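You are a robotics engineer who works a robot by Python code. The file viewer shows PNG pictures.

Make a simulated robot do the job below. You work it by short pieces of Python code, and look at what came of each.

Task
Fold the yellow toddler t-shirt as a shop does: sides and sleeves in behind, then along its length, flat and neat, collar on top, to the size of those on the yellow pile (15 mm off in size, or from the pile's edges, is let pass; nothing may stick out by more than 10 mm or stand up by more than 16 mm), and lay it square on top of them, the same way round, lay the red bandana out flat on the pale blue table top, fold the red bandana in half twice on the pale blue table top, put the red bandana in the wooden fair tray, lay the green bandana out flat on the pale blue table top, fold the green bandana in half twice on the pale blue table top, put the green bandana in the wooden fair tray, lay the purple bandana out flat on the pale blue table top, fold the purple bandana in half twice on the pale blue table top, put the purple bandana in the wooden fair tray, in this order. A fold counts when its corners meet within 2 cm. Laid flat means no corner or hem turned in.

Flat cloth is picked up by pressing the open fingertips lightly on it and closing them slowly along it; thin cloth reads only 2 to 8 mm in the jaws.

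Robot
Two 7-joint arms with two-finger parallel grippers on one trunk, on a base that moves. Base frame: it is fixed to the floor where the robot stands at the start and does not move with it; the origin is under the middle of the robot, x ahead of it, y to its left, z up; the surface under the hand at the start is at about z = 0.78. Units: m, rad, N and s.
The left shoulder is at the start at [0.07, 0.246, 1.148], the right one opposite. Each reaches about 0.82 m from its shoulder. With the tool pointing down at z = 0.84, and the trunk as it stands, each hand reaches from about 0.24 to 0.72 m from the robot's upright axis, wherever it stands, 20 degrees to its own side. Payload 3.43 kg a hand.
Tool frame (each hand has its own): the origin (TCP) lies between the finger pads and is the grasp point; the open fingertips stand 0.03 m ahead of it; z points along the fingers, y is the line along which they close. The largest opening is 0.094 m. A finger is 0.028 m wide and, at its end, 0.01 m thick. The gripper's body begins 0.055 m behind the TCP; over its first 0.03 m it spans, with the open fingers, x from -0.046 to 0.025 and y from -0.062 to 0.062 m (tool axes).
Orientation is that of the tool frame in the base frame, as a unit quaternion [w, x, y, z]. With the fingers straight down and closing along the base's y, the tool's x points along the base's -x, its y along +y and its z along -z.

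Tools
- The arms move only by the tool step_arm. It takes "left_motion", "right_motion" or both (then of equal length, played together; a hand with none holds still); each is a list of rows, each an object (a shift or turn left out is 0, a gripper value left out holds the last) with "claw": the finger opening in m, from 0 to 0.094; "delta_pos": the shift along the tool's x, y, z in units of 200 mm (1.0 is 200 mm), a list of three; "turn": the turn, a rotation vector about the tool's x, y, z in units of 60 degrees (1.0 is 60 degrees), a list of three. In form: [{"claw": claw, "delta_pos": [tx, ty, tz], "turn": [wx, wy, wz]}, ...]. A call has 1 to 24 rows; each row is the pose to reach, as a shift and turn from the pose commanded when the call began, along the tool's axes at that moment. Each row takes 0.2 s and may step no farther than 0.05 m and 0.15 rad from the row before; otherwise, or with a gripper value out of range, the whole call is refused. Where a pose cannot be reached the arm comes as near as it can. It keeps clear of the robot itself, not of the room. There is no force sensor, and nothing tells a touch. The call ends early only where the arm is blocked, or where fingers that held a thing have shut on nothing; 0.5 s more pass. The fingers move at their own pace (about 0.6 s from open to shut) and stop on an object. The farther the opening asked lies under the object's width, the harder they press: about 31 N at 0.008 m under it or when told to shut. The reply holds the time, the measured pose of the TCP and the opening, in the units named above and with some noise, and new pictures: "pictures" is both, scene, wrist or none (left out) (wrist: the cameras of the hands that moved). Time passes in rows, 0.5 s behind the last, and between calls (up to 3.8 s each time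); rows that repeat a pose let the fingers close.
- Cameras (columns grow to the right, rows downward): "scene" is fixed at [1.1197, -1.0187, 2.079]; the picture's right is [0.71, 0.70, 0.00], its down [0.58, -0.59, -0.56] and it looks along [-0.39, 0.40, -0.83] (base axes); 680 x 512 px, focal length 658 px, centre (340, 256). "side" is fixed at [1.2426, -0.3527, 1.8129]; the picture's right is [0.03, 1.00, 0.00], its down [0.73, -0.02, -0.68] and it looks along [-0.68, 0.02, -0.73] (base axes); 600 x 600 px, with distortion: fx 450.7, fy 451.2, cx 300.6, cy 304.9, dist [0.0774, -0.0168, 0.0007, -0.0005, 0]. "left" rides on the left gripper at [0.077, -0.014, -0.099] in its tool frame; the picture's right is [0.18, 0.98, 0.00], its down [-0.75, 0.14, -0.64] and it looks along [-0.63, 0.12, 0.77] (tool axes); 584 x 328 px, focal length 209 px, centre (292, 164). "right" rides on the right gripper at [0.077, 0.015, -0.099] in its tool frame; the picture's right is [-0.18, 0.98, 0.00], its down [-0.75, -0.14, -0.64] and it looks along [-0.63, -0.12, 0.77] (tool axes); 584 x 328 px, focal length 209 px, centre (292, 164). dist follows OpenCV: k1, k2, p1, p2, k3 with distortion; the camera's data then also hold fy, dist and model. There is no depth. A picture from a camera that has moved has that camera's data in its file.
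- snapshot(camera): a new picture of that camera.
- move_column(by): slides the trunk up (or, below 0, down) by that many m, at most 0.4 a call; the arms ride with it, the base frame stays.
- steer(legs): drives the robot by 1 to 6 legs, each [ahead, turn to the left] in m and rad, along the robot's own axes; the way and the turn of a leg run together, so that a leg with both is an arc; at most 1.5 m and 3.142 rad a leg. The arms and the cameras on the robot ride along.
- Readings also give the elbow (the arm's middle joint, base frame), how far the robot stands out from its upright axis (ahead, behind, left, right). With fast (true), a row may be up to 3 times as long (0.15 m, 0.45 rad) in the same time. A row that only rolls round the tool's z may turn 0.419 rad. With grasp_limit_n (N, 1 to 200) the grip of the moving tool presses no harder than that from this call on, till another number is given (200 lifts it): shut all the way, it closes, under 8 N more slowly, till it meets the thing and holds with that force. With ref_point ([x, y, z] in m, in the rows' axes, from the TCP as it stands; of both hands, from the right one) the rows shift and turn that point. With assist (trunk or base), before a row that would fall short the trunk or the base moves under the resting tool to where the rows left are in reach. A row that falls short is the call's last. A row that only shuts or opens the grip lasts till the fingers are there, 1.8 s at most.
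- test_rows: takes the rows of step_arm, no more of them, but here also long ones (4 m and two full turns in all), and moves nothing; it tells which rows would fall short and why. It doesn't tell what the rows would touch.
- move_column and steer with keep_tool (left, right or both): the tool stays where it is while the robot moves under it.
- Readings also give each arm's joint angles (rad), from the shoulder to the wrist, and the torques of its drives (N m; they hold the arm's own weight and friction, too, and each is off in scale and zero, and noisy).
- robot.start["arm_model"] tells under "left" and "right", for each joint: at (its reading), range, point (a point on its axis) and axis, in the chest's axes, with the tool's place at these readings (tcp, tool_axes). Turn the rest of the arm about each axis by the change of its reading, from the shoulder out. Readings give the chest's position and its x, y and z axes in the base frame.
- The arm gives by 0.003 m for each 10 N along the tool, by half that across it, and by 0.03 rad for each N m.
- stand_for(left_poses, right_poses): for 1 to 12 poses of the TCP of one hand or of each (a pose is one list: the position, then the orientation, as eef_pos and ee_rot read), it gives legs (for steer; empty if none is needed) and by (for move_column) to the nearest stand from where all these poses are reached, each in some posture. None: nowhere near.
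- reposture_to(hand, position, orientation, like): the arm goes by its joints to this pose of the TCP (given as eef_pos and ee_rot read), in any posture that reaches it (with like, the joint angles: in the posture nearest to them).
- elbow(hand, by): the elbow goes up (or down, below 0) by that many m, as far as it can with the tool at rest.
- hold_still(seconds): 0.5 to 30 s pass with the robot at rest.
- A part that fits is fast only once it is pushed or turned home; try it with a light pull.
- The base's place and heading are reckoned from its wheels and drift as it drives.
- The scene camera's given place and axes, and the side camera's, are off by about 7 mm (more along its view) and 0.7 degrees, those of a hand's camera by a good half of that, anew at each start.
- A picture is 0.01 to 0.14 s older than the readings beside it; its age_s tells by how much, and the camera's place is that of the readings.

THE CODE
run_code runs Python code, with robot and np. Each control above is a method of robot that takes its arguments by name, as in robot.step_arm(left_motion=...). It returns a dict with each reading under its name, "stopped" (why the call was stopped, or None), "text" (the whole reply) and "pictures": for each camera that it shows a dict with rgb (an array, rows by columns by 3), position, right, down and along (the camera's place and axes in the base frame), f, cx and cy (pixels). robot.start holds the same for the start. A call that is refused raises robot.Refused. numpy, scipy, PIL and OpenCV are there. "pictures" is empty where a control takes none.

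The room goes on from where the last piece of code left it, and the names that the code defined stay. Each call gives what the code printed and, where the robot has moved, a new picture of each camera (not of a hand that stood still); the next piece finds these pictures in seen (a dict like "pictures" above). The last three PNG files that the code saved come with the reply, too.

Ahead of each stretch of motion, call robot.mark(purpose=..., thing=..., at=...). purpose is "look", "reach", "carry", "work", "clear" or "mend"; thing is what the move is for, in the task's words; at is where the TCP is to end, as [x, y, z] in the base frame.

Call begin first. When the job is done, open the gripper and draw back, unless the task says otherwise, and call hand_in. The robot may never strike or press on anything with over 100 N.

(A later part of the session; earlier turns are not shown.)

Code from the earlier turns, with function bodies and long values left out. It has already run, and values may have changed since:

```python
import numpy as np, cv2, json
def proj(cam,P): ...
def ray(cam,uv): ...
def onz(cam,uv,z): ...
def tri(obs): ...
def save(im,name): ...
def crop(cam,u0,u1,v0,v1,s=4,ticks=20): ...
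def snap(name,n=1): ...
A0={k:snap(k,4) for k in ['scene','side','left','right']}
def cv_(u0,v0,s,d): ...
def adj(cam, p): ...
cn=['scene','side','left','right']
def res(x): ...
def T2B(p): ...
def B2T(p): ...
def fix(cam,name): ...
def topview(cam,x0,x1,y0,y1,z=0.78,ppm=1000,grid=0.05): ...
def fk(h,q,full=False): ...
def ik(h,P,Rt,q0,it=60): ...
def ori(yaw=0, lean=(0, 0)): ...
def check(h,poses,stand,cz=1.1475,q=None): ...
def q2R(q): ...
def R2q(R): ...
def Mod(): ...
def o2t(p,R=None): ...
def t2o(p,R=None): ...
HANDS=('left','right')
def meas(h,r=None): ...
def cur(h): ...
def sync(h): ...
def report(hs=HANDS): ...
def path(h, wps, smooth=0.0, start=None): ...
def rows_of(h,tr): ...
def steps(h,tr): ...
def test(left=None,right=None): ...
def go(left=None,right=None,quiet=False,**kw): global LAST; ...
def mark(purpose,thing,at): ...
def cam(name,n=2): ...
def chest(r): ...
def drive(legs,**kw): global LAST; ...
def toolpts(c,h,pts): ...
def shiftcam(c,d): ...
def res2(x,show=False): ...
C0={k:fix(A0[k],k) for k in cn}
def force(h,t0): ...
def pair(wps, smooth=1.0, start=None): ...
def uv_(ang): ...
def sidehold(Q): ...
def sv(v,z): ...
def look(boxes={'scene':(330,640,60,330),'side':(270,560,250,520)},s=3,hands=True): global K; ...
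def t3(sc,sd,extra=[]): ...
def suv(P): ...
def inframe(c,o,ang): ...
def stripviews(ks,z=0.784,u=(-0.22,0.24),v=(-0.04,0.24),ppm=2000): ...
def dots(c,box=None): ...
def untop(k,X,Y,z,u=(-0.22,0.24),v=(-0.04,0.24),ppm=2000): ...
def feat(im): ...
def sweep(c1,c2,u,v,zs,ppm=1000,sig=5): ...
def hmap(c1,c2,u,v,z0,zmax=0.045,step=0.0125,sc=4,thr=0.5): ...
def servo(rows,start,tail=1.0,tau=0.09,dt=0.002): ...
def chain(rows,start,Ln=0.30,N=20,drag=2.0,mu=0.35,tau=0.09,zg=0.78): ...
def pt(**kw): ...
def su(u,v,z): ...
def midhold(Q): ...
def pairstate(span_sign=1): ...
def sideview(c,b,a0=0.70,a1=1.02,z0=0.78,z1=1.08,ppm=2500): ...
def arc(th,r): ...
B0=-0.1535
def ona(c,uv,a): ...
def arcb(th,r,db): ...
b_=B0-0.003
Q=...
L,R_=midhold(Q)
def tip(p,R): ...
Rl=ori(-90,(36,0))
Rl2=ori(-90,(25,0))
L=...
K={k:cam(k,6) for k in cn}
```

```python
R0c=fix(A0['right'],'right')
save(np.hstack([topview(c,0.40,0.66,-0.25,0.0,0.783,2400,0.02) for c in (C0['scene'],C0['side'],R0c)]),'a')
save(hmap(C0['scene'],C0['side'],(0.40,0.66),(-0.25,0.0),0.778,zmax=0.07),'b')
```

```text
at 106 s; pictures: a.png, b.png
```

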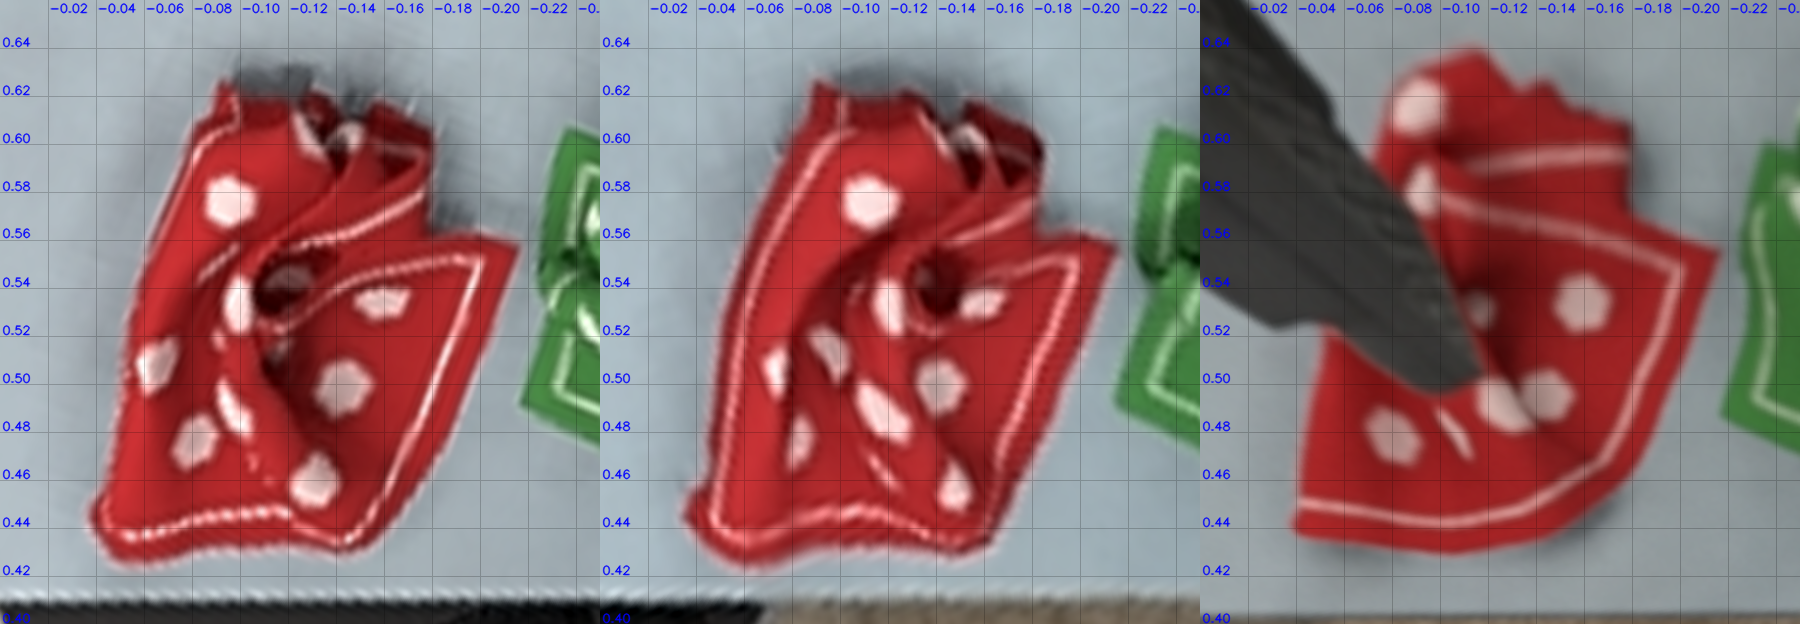

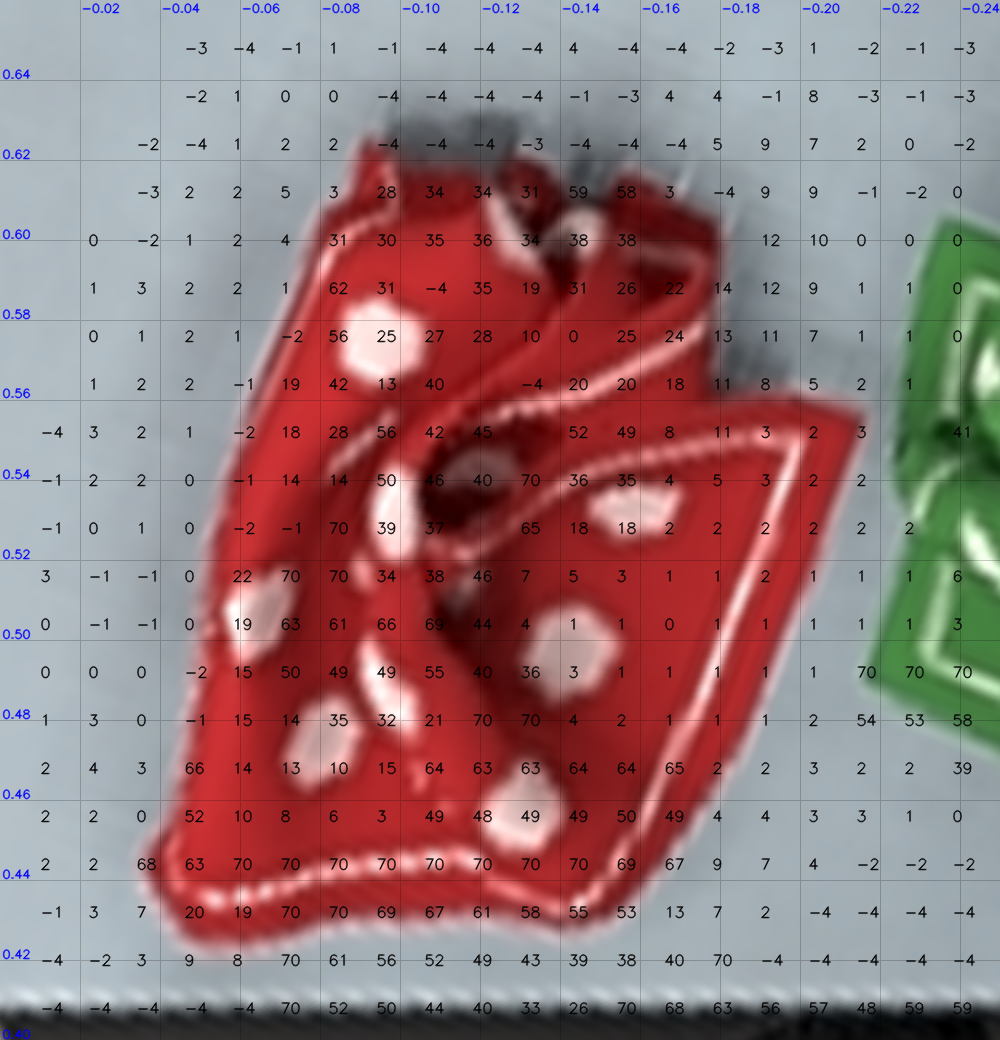

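```python
Rr=ori(90,(4,0))
L=path('left',[((0.62,-0.02,0.98),ori(-50,(10,0)),0.06,6),((0.455,-0.05,0.92),ori(0),0.05,8)],1.0)
R_=path('right',[((0.735,-0.215,0.95),ori(90,(20,0)),0.055,4),(tip((0.779,-0.122,0.875),Rr),Rr,0.055,7),(tip((0.779,-0.122,0.84),Rr),None,None,3),(tip((0.779,-0.122,0.824),Rr),None,None,4),(None,None,None,1)],0.6)
test(L+[L[-1]]*(len(R_)-len(L)),R_)
```

```text
{'left': (19, [0.03, 0.124]), 'right': (19, [0.016, 0.052])}
every row is in reach
at 106 s; pictures: scene, side
```

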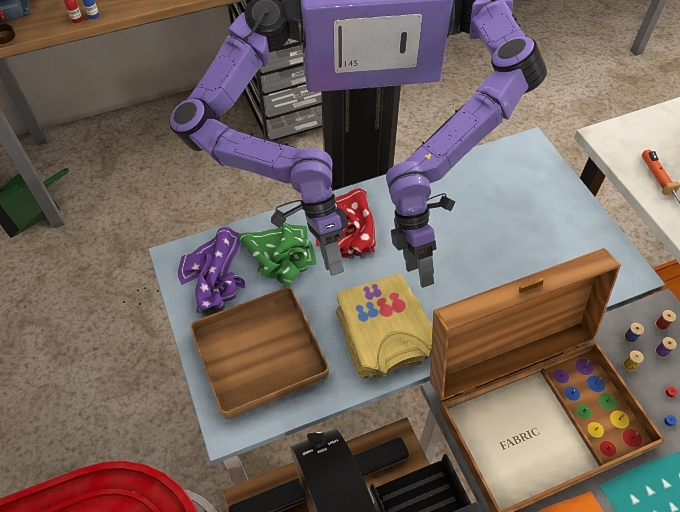

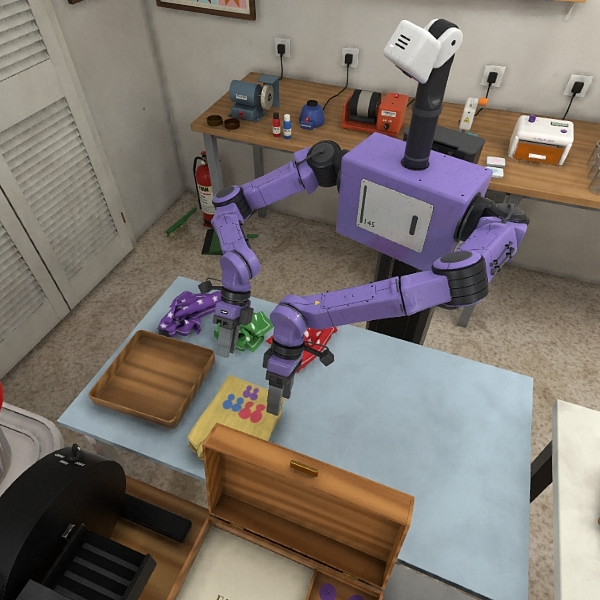

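```python
Rr=ori(90,(3,0))
R_=path('right',[((0.735,-0.215,0.95),ori(90,(20,0)),0.045,4),(tip((0.777,-0.117,0.875),Rr),Rr,0.045,7),(tip((0.777,-0.117,0.84),Rr),None,None,3),(tip((0.777,-0.117,0.824),Rr),None,None,4),(None,None,None,1)],0.6)
mark('work','yellow toddler t-shirt',R_[-1][0])
go(L,R_)
K={k:cam(k,4) for k in cn}
save(crop(K['right'],170,420,40,200,6,10),'a')
save(crop(K['left'],120,470,0,220,4,10),'b')
```

```text
left at [ 0.4547 -0.0505  0.9207] off mm [-0.3 -0.5  0.7] rot [ 0.007 -0.003  0.002] grip 0.0493 q [ 2.27 -0.03  1.01  2.04 -0.76 -0.99  2.19]
right at [ 0.7737 -0.1166  0.8582] off mm [-1.7  0.4  4.2] rot [-0.     0.005 -0.003] grip 0.0452 q [ 1.26  0.01  1.88  0.75 -1.45 -1.82 -0.57]
at 111 s; pictures: scene, right, left, side, a.png, b.png
```

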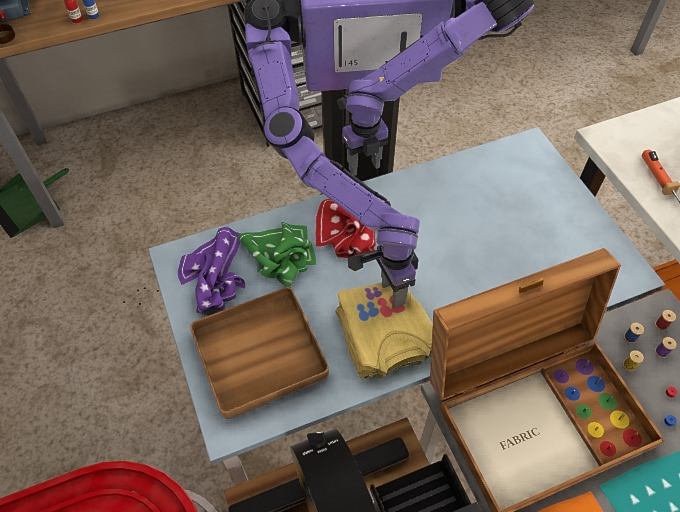

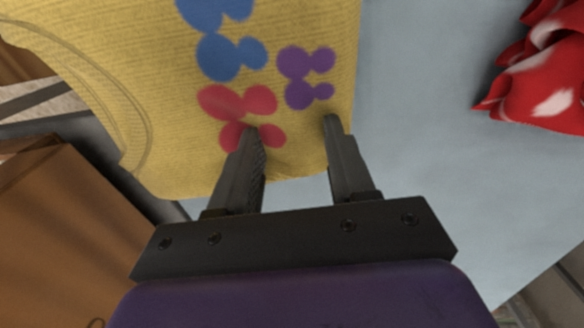

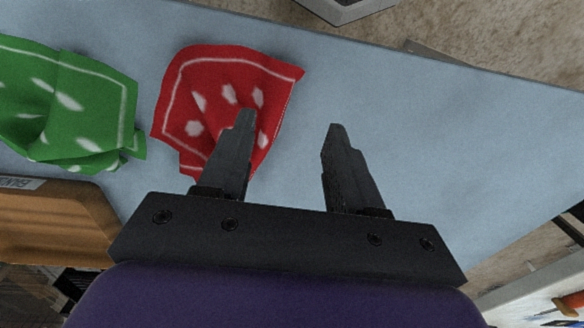

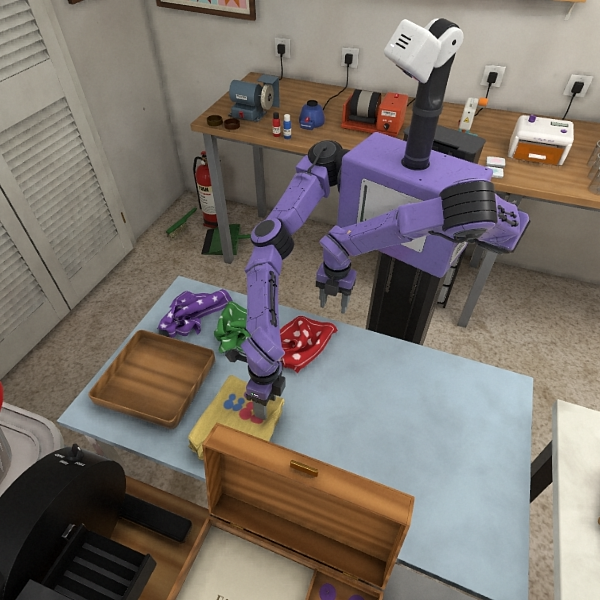

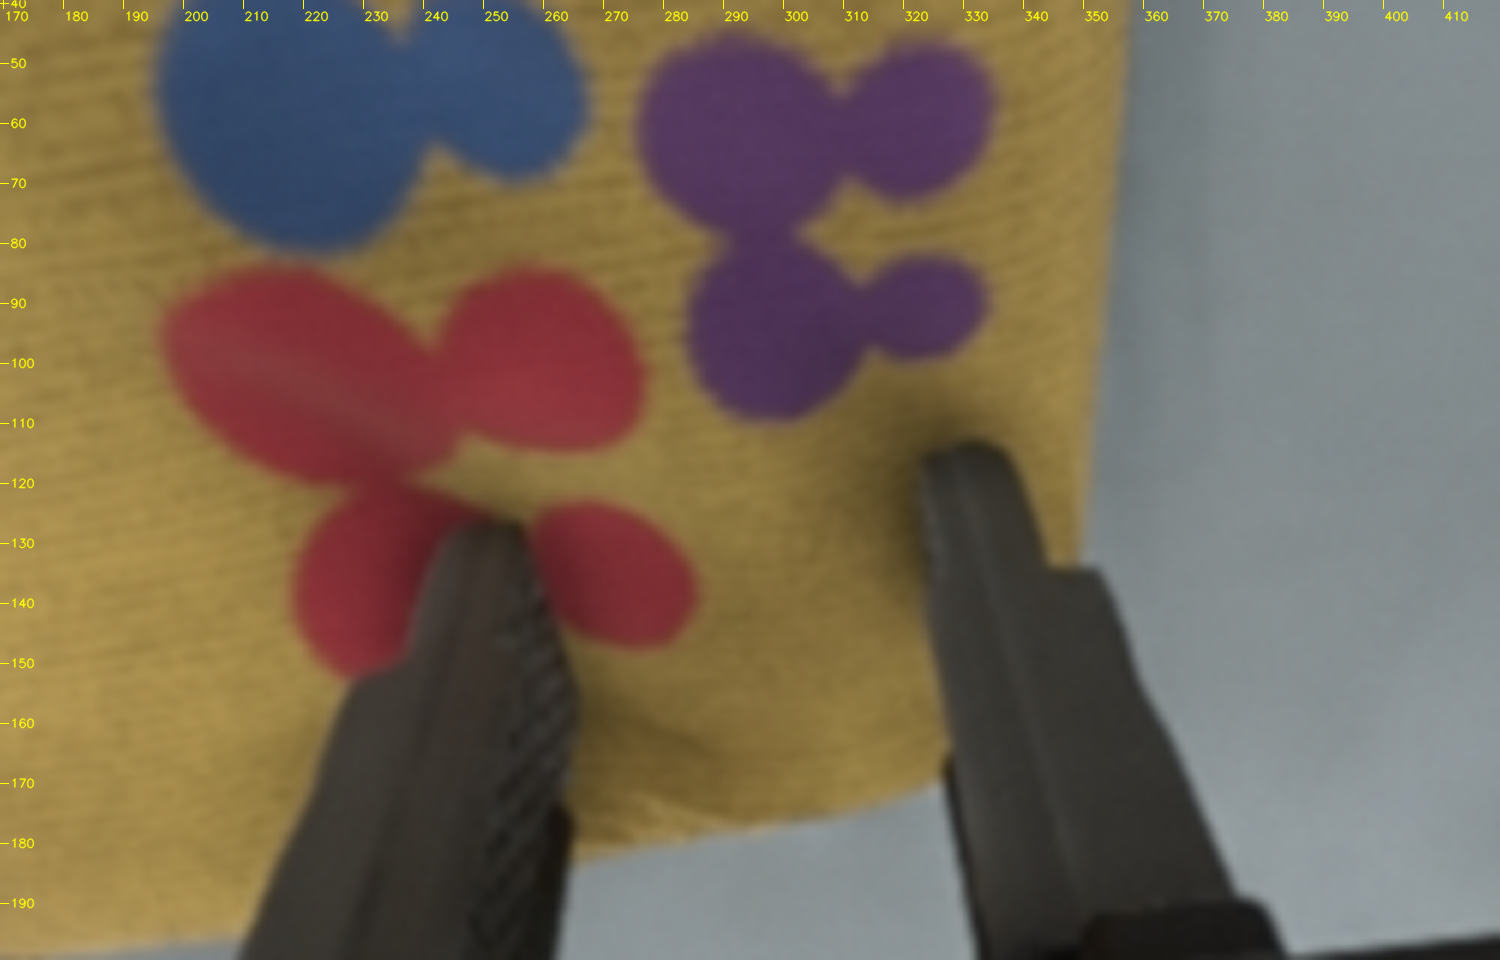

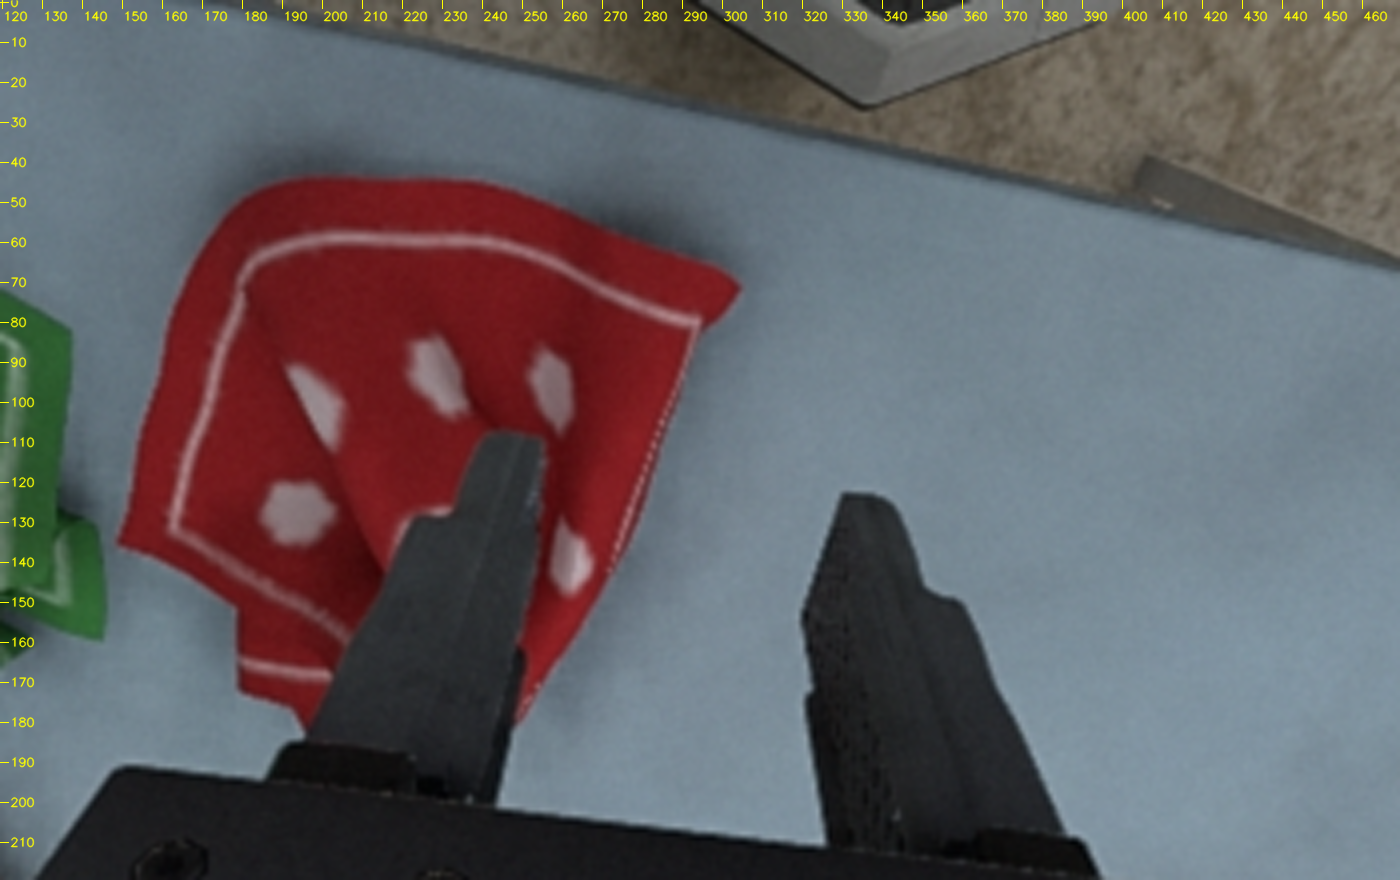

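```python
R_=path('right',[(tip((0.777,-0.117,0.862),Rr),None,None,3),(tip((0.775,-0.19,0.862),Rr),None,None,3),(tip((0.775,-0.19,0.84),Rr),None,None,2),(tip((0.775,-0.19,0.823),Rr),None,None,3),(None,None,None,2),(tip((0.775,-0.19,0.865),Rr),None,None,3),((0.66,-0.20,0.97),ori(50),0.04,7)],0.4)
mark('work','yellow toddler t-shirt',R_[11][0])
go(None,R_)
K={k:cam(k,6) for k in cn}
save(np.hstack([topview(K[k],0.71,0.97,-0.28,-0.03,0.836,2400,0.02) for k in ('scene','side','right')]),'a')
save(hmap(K['scene'],K['side'],(0.72,0.87),(-0.25,-0.05),0.815),'b')
```

```text
right at [ 0.6592 -0.1998  0.9699] off mm [-0.8  0.2 -0.1] rot [ 0.004  0.005 -0.006] grip 0.0394 q [ 1.39  0.59  1.84  1.56 -0.97 -2.15  0.55]
at 116 s; pictures: scene, right, side, a.png, b.png
```

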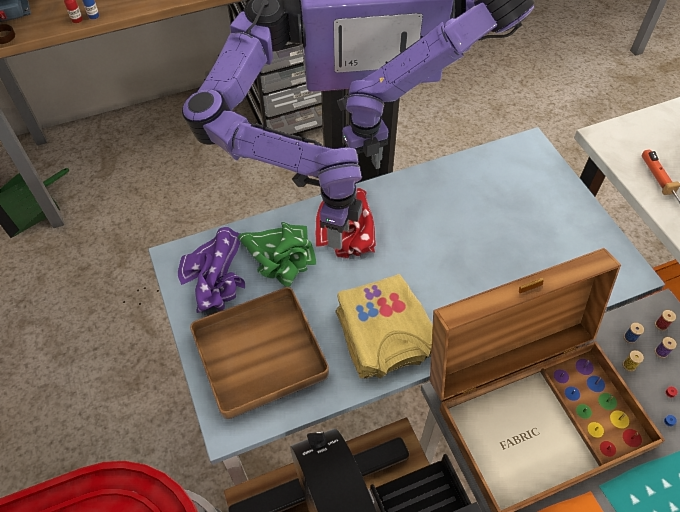

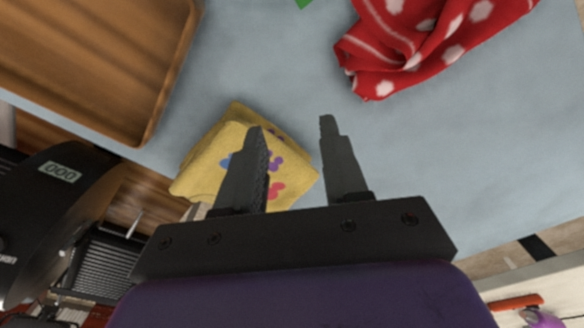

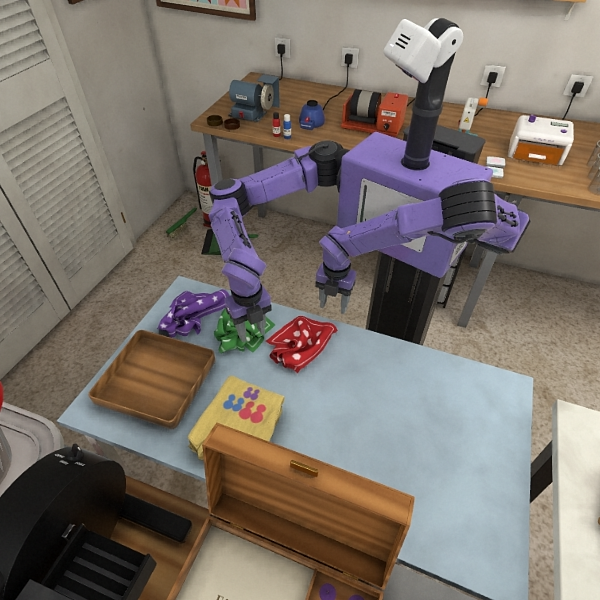

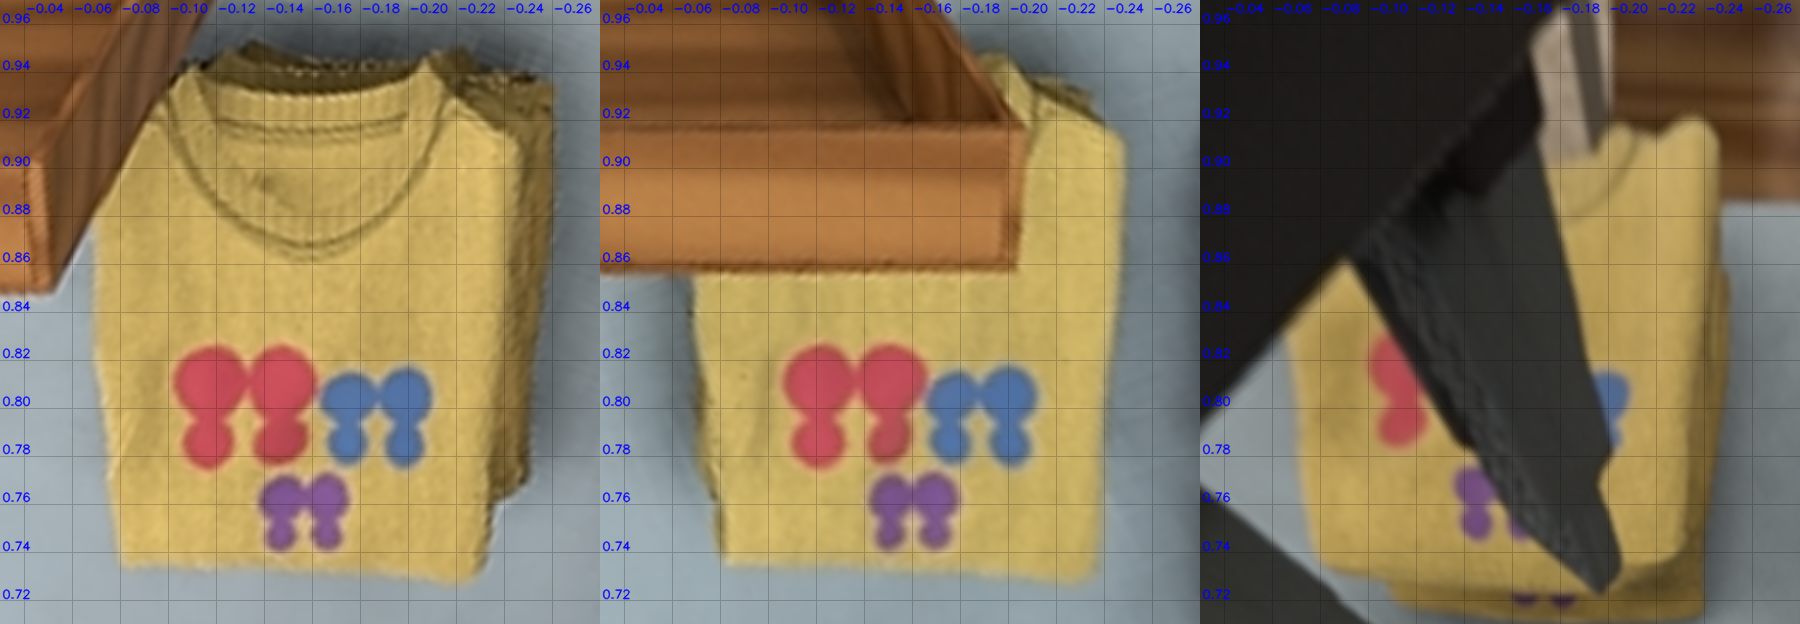

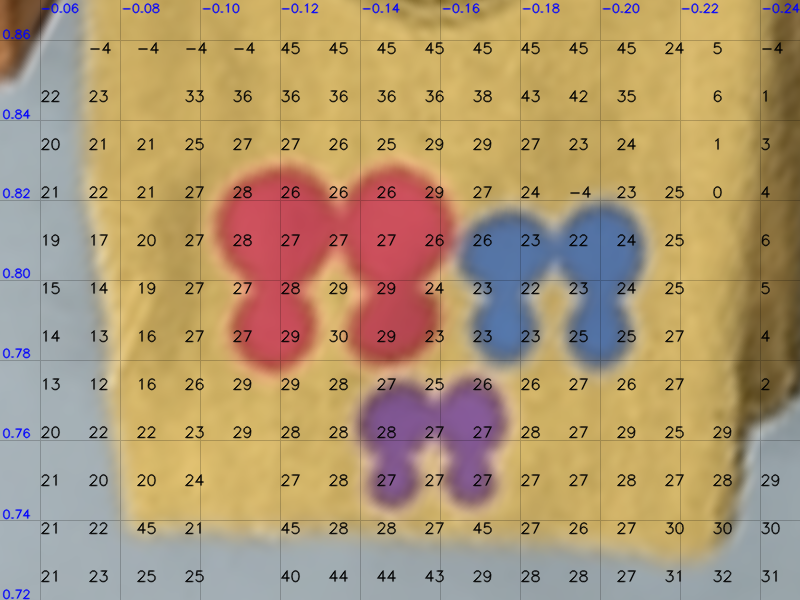

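```python
KL=K['left']
print('tip',onz(KL,np.array([305.,72]),0.7805),'right corner',onz(KL,np.array([149.3,135.5]),0.7805))
P,e=tri([(KL,np.array([294.5,80.])),(R0c,np.array([40+1133/3,272/3]))]);print('border corner',P,e)
save(np.hstack([topview(KL,0.40,0.60,-0.24,0.0,0.7805,3000,0.02),topview(K['side'],0.40,0.60,-0.24,0.0,0.7805,3000,0.02)]),'a')
save(hmap(KL,R0c,(0.40,0.58),(-0.24,0.0),0.778,zmax=0.06,step=0.01,sc=5),'b')
```

```text
tip [ 0.44356557 -0.0344874   0.7805    ] right corner [ 0.55869801 -0.2179633   0.7805    ]
border corner [ 0.4482685  -0.04542436  0.79470149] [array([ 0. , -1.3]), array([-0.2,  0.8])]
at 116 s; pictures: a.png, b.png
```

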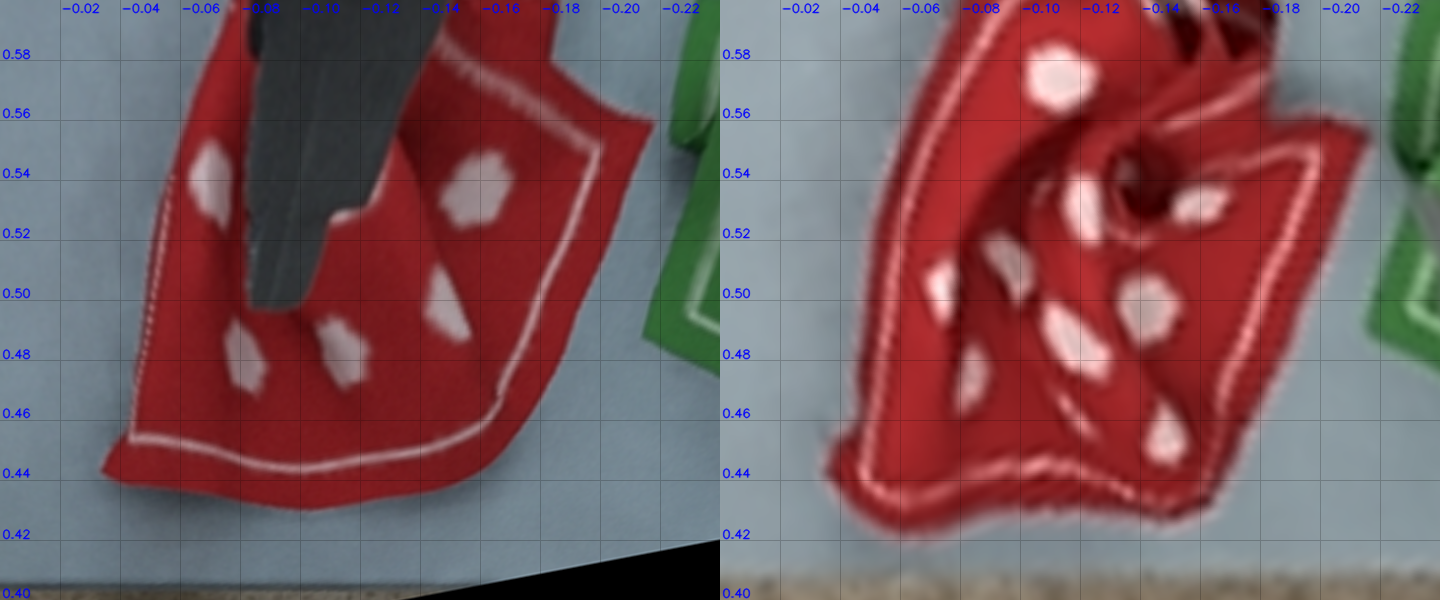

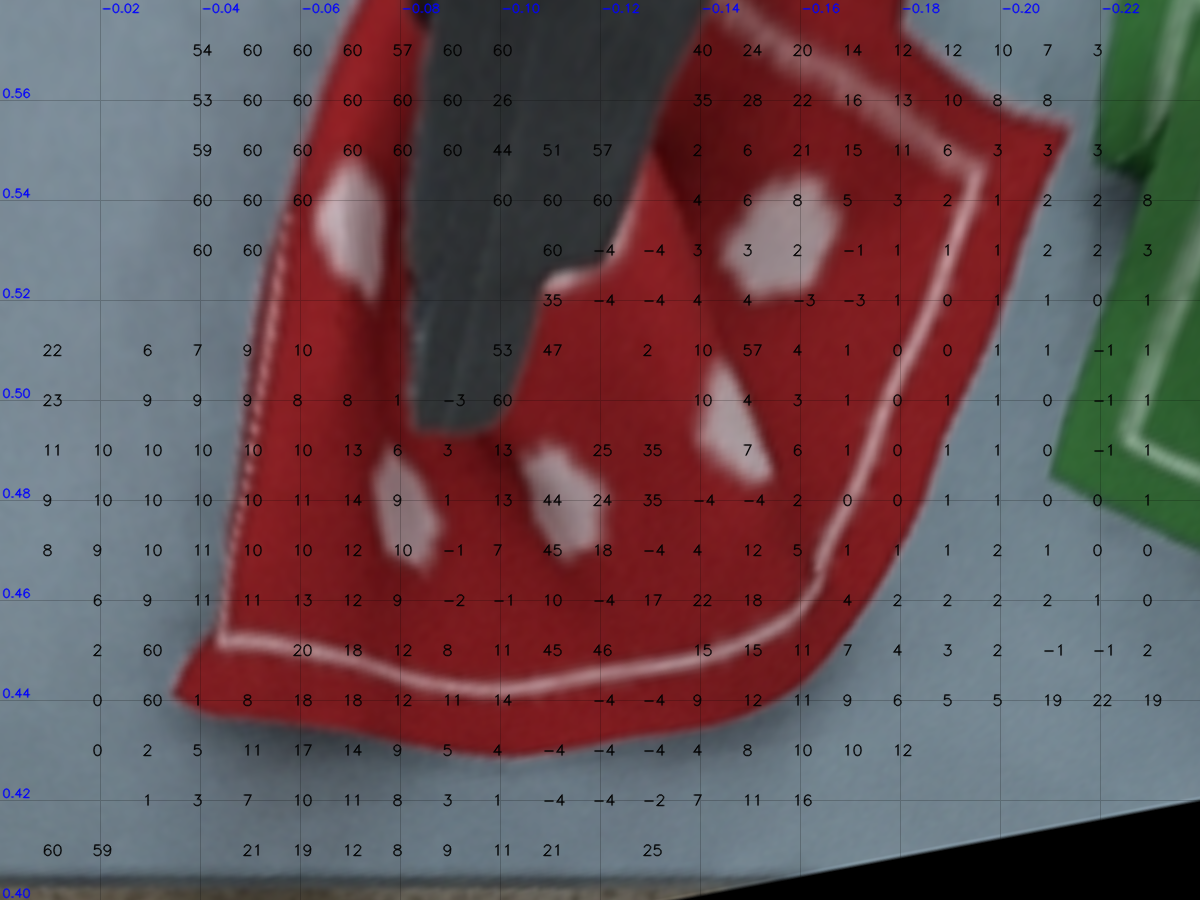

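```python
PR=np.array([0.557,-0.2165,0])+np.array([0.36,0.933,0])*0.027+np.array([-0.933,0.36,0])*0.025
L=path('left',[((0.462,-0.05,0.89),ori(-60),0.035,8),((0.465,-0.05,0.85),ori(-90),0.03,5),((0.465,-0.05,0.838),None,None,2)],0.7)
R_=path('right',[(PR+[0.03,0,0.90],ori(120),0.035,9),(PR+[0,0,0.855],ori(158),0.03,5),(PR+[0,0,0.842],None,None,1)],0.7)
test(L,R_)
mark('reach','red bandana',(0.465,-0.056,0.809))
go(L,R_)
K={k:cam(k,3) for k in cn}
def footprint(im,h,x1,y1,ppm,p=None):
    pc,R,c=cur(h);pc=pc if p is None else np.array(p)
    for s in(-1,1):
        q=pc+np.array([[.013,s*c/2,.03],[-.013,s*c/2,.03],[-.013,s*(c/2+.01),.03],[.013,s*(c/2+.01),.03]])@R.T
        cv2.polylines(im,[np.stack([(y1-q[:,1])*ppm,(x1-q[:,0])*ppm],1).astype(np.int32)],True,(255,255,0),1,cv2.LINE_AA)
    return im
def near(h,k=None,z=0.7805,w=0.07,ppm=5000,p=None):
    pc=cur(h)[0] if p is None else np.array(p);a,b=np.round(pc[:2],2)
    return footprint(topview(K[k or h],a-w,a+w,b-w,b+w,z,ppm,0.02),h,a+w,b+w,ppm,p)
save(np.hstack([near('left'),near('right')]),'a')
```

```text
{'left': (15, [0.008, 0.131]), 'right': (15, [0.013, 0.136])}
every row is in reach
left at [ 0.4651 -0.0494  0.838 ] off mm [0.1 0.6 0. ] rot [0.007 0.003 0.004] grip 0.031 q [ 1.83  0.06  1.04  1.96 -1.18 -1.18  0.85]
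right at [ 0.5413 -0.1814  0.8428] off mm [-2.1  1.   0.8] rot [ 0.004  0.006 -0.004] grip 0.0302 q [ 0.79  0.77  2.08  2.01 -1.35 -2.13 -1.23]
at 121 s; pictures: scene, right, left, side, a.png
```

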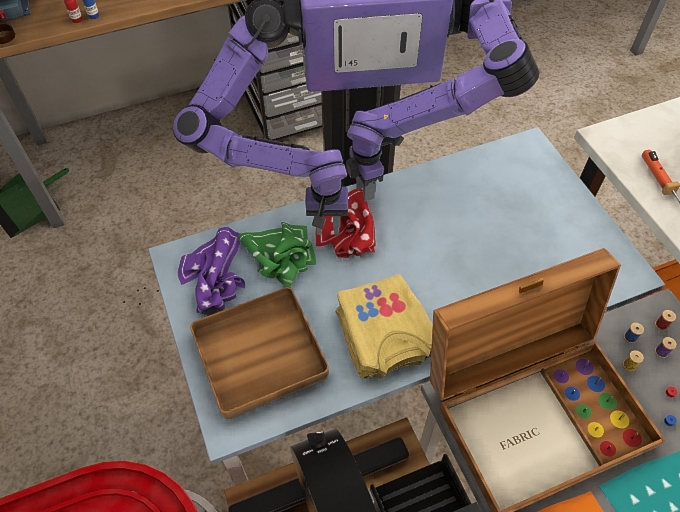

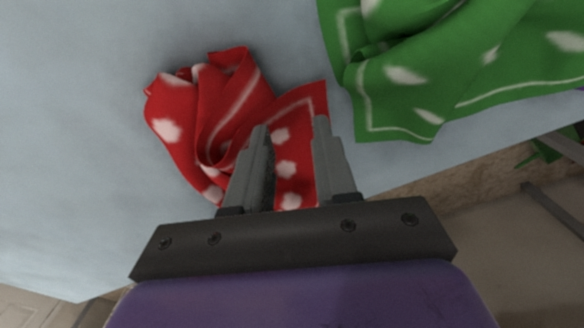

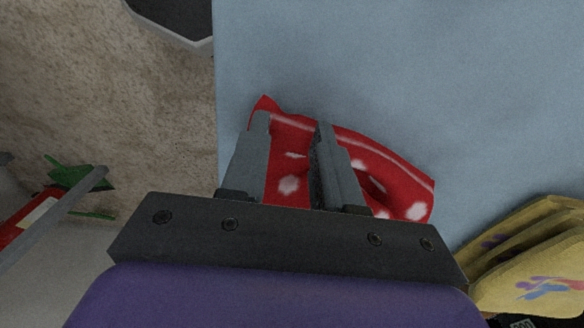

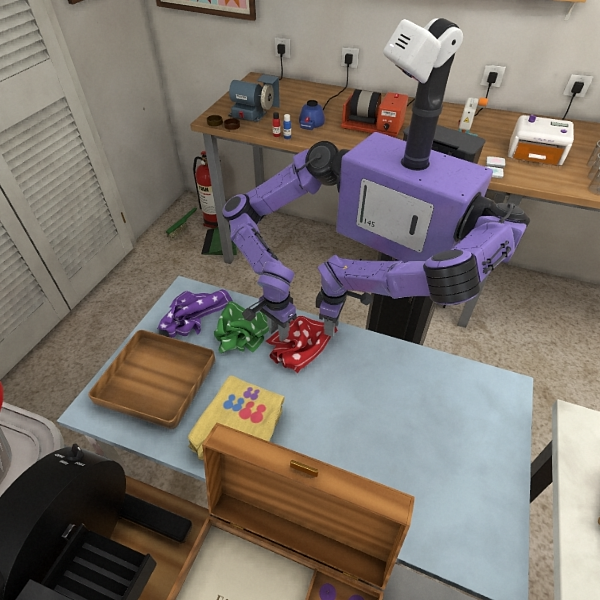

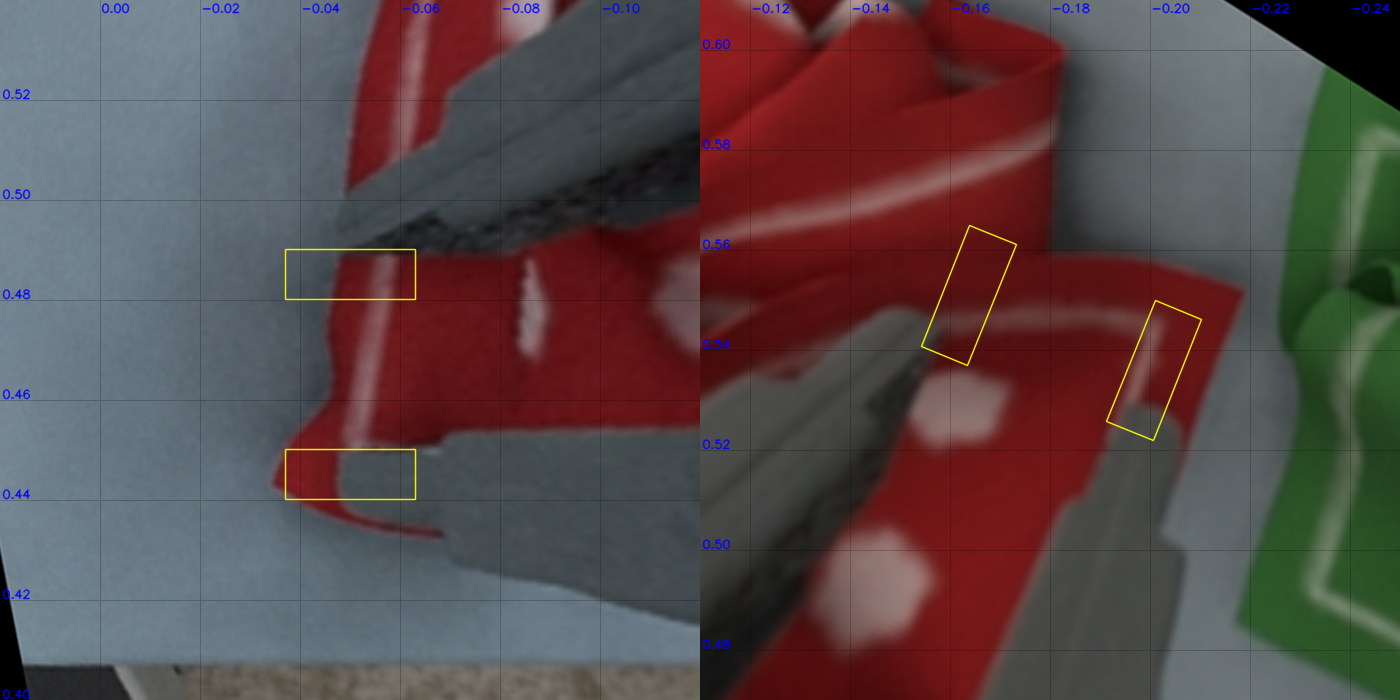

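```python
PR2=PR+np.array([-0.933,0.36,0])*0.006-np.array([0.36,0.933,0])*0.003
L=path('left',[((0.465,-0.052,0.827),None,None,2),((0.465,-0.061,0.813),None,None,3),((0.465,-0.061,0.8075),None,None,2),(None,None,0.0,6)])
R_=path('right',[(PR2+[0,0,0.825],None,None,2),(PR2+[0,0,0.812],None,None,3),(PR2+[0,0,0.807],None,None,2),(None,None,0.0,6)])
mark('reach','red bandana',L[-1][0])
go(L,R_)
K={k:cam(k,3) for k in cn}
save(np.hstack([crop(K[h],210,380,60,190,5,10) for h in HANDS]),'a')
```

```text
left at [ 0.4639 -0.0606  0.8111] off mm [-1.1  0.4  3.6] rot [-0.001 -0.002  0.002] grip 0.0017 q [ 1.75  0.01  1.01  1.89 -1.24 -1.16  0.85]
right at [ 0.5347 -0.1812  0.8106] off mm [-2.   1.7  3.6] rot [ 0.004 -0.002 -0.004] grip 0.0 q [ 0.7   0.76  2.09  2.   -1.48 -2.06 -1.3 ]
at 125 s; pictures: scene, right, left, side, a.png
```

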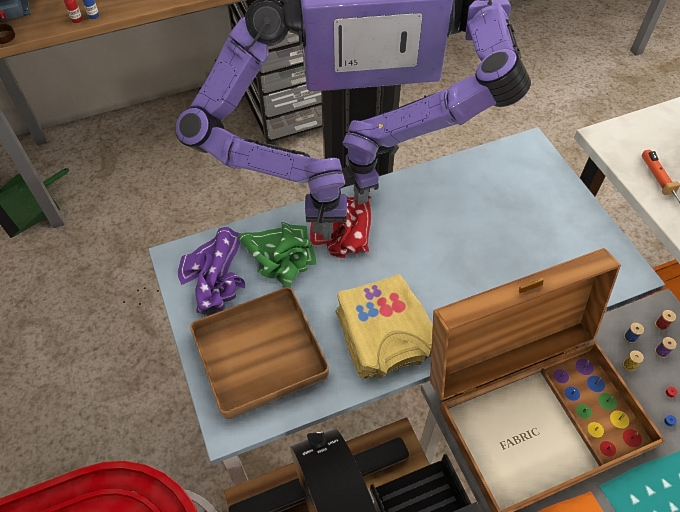

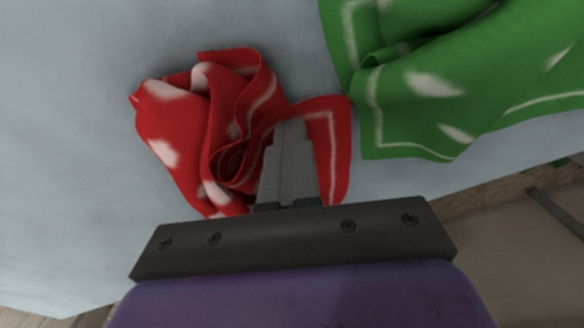

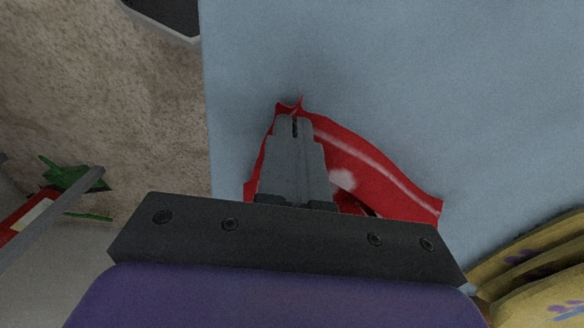

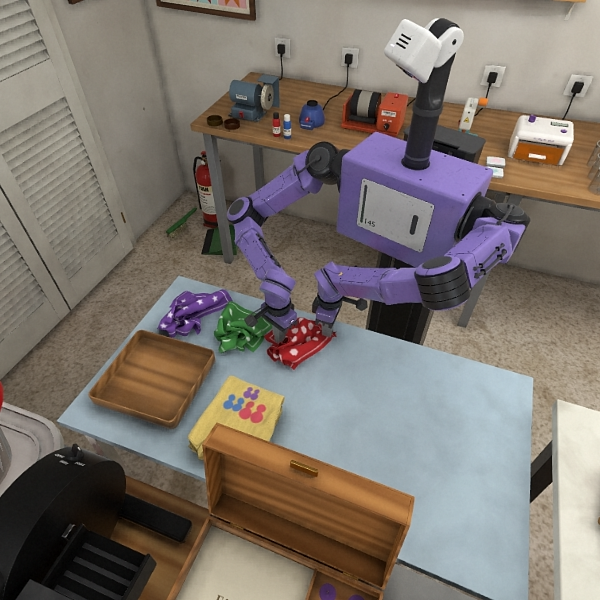

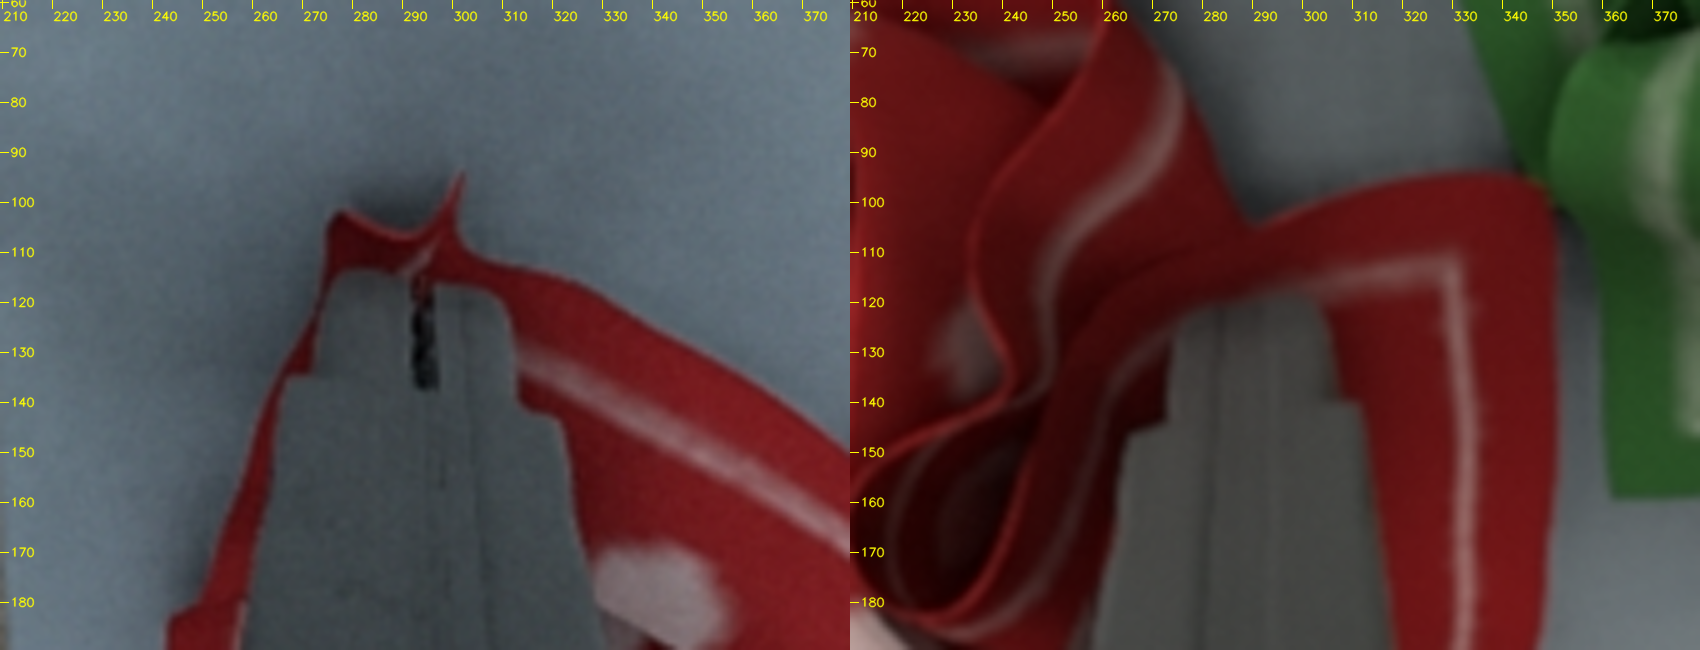

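```python
K={k:cam(k,8) for k in cn}
def bright(im,g=0.6): return (255*(im/255.)**g).astype(np.uint8)
save(np.hstack([bright(crop(K['left'],235,345,80,190,8,10)),bright(crop(K['right'],260,370,85,195,8,10))]),'a')
save(np.hstack([crop(K['scene'],295,385,185,265,9,10),crop(K['side'],255,345,300,380,9,10)]),'b')
save(bright(np.hstack([near('left'),near('right')])),'c')
```

```text
at 125 s; pictures: a.png, b.png, c.png
```

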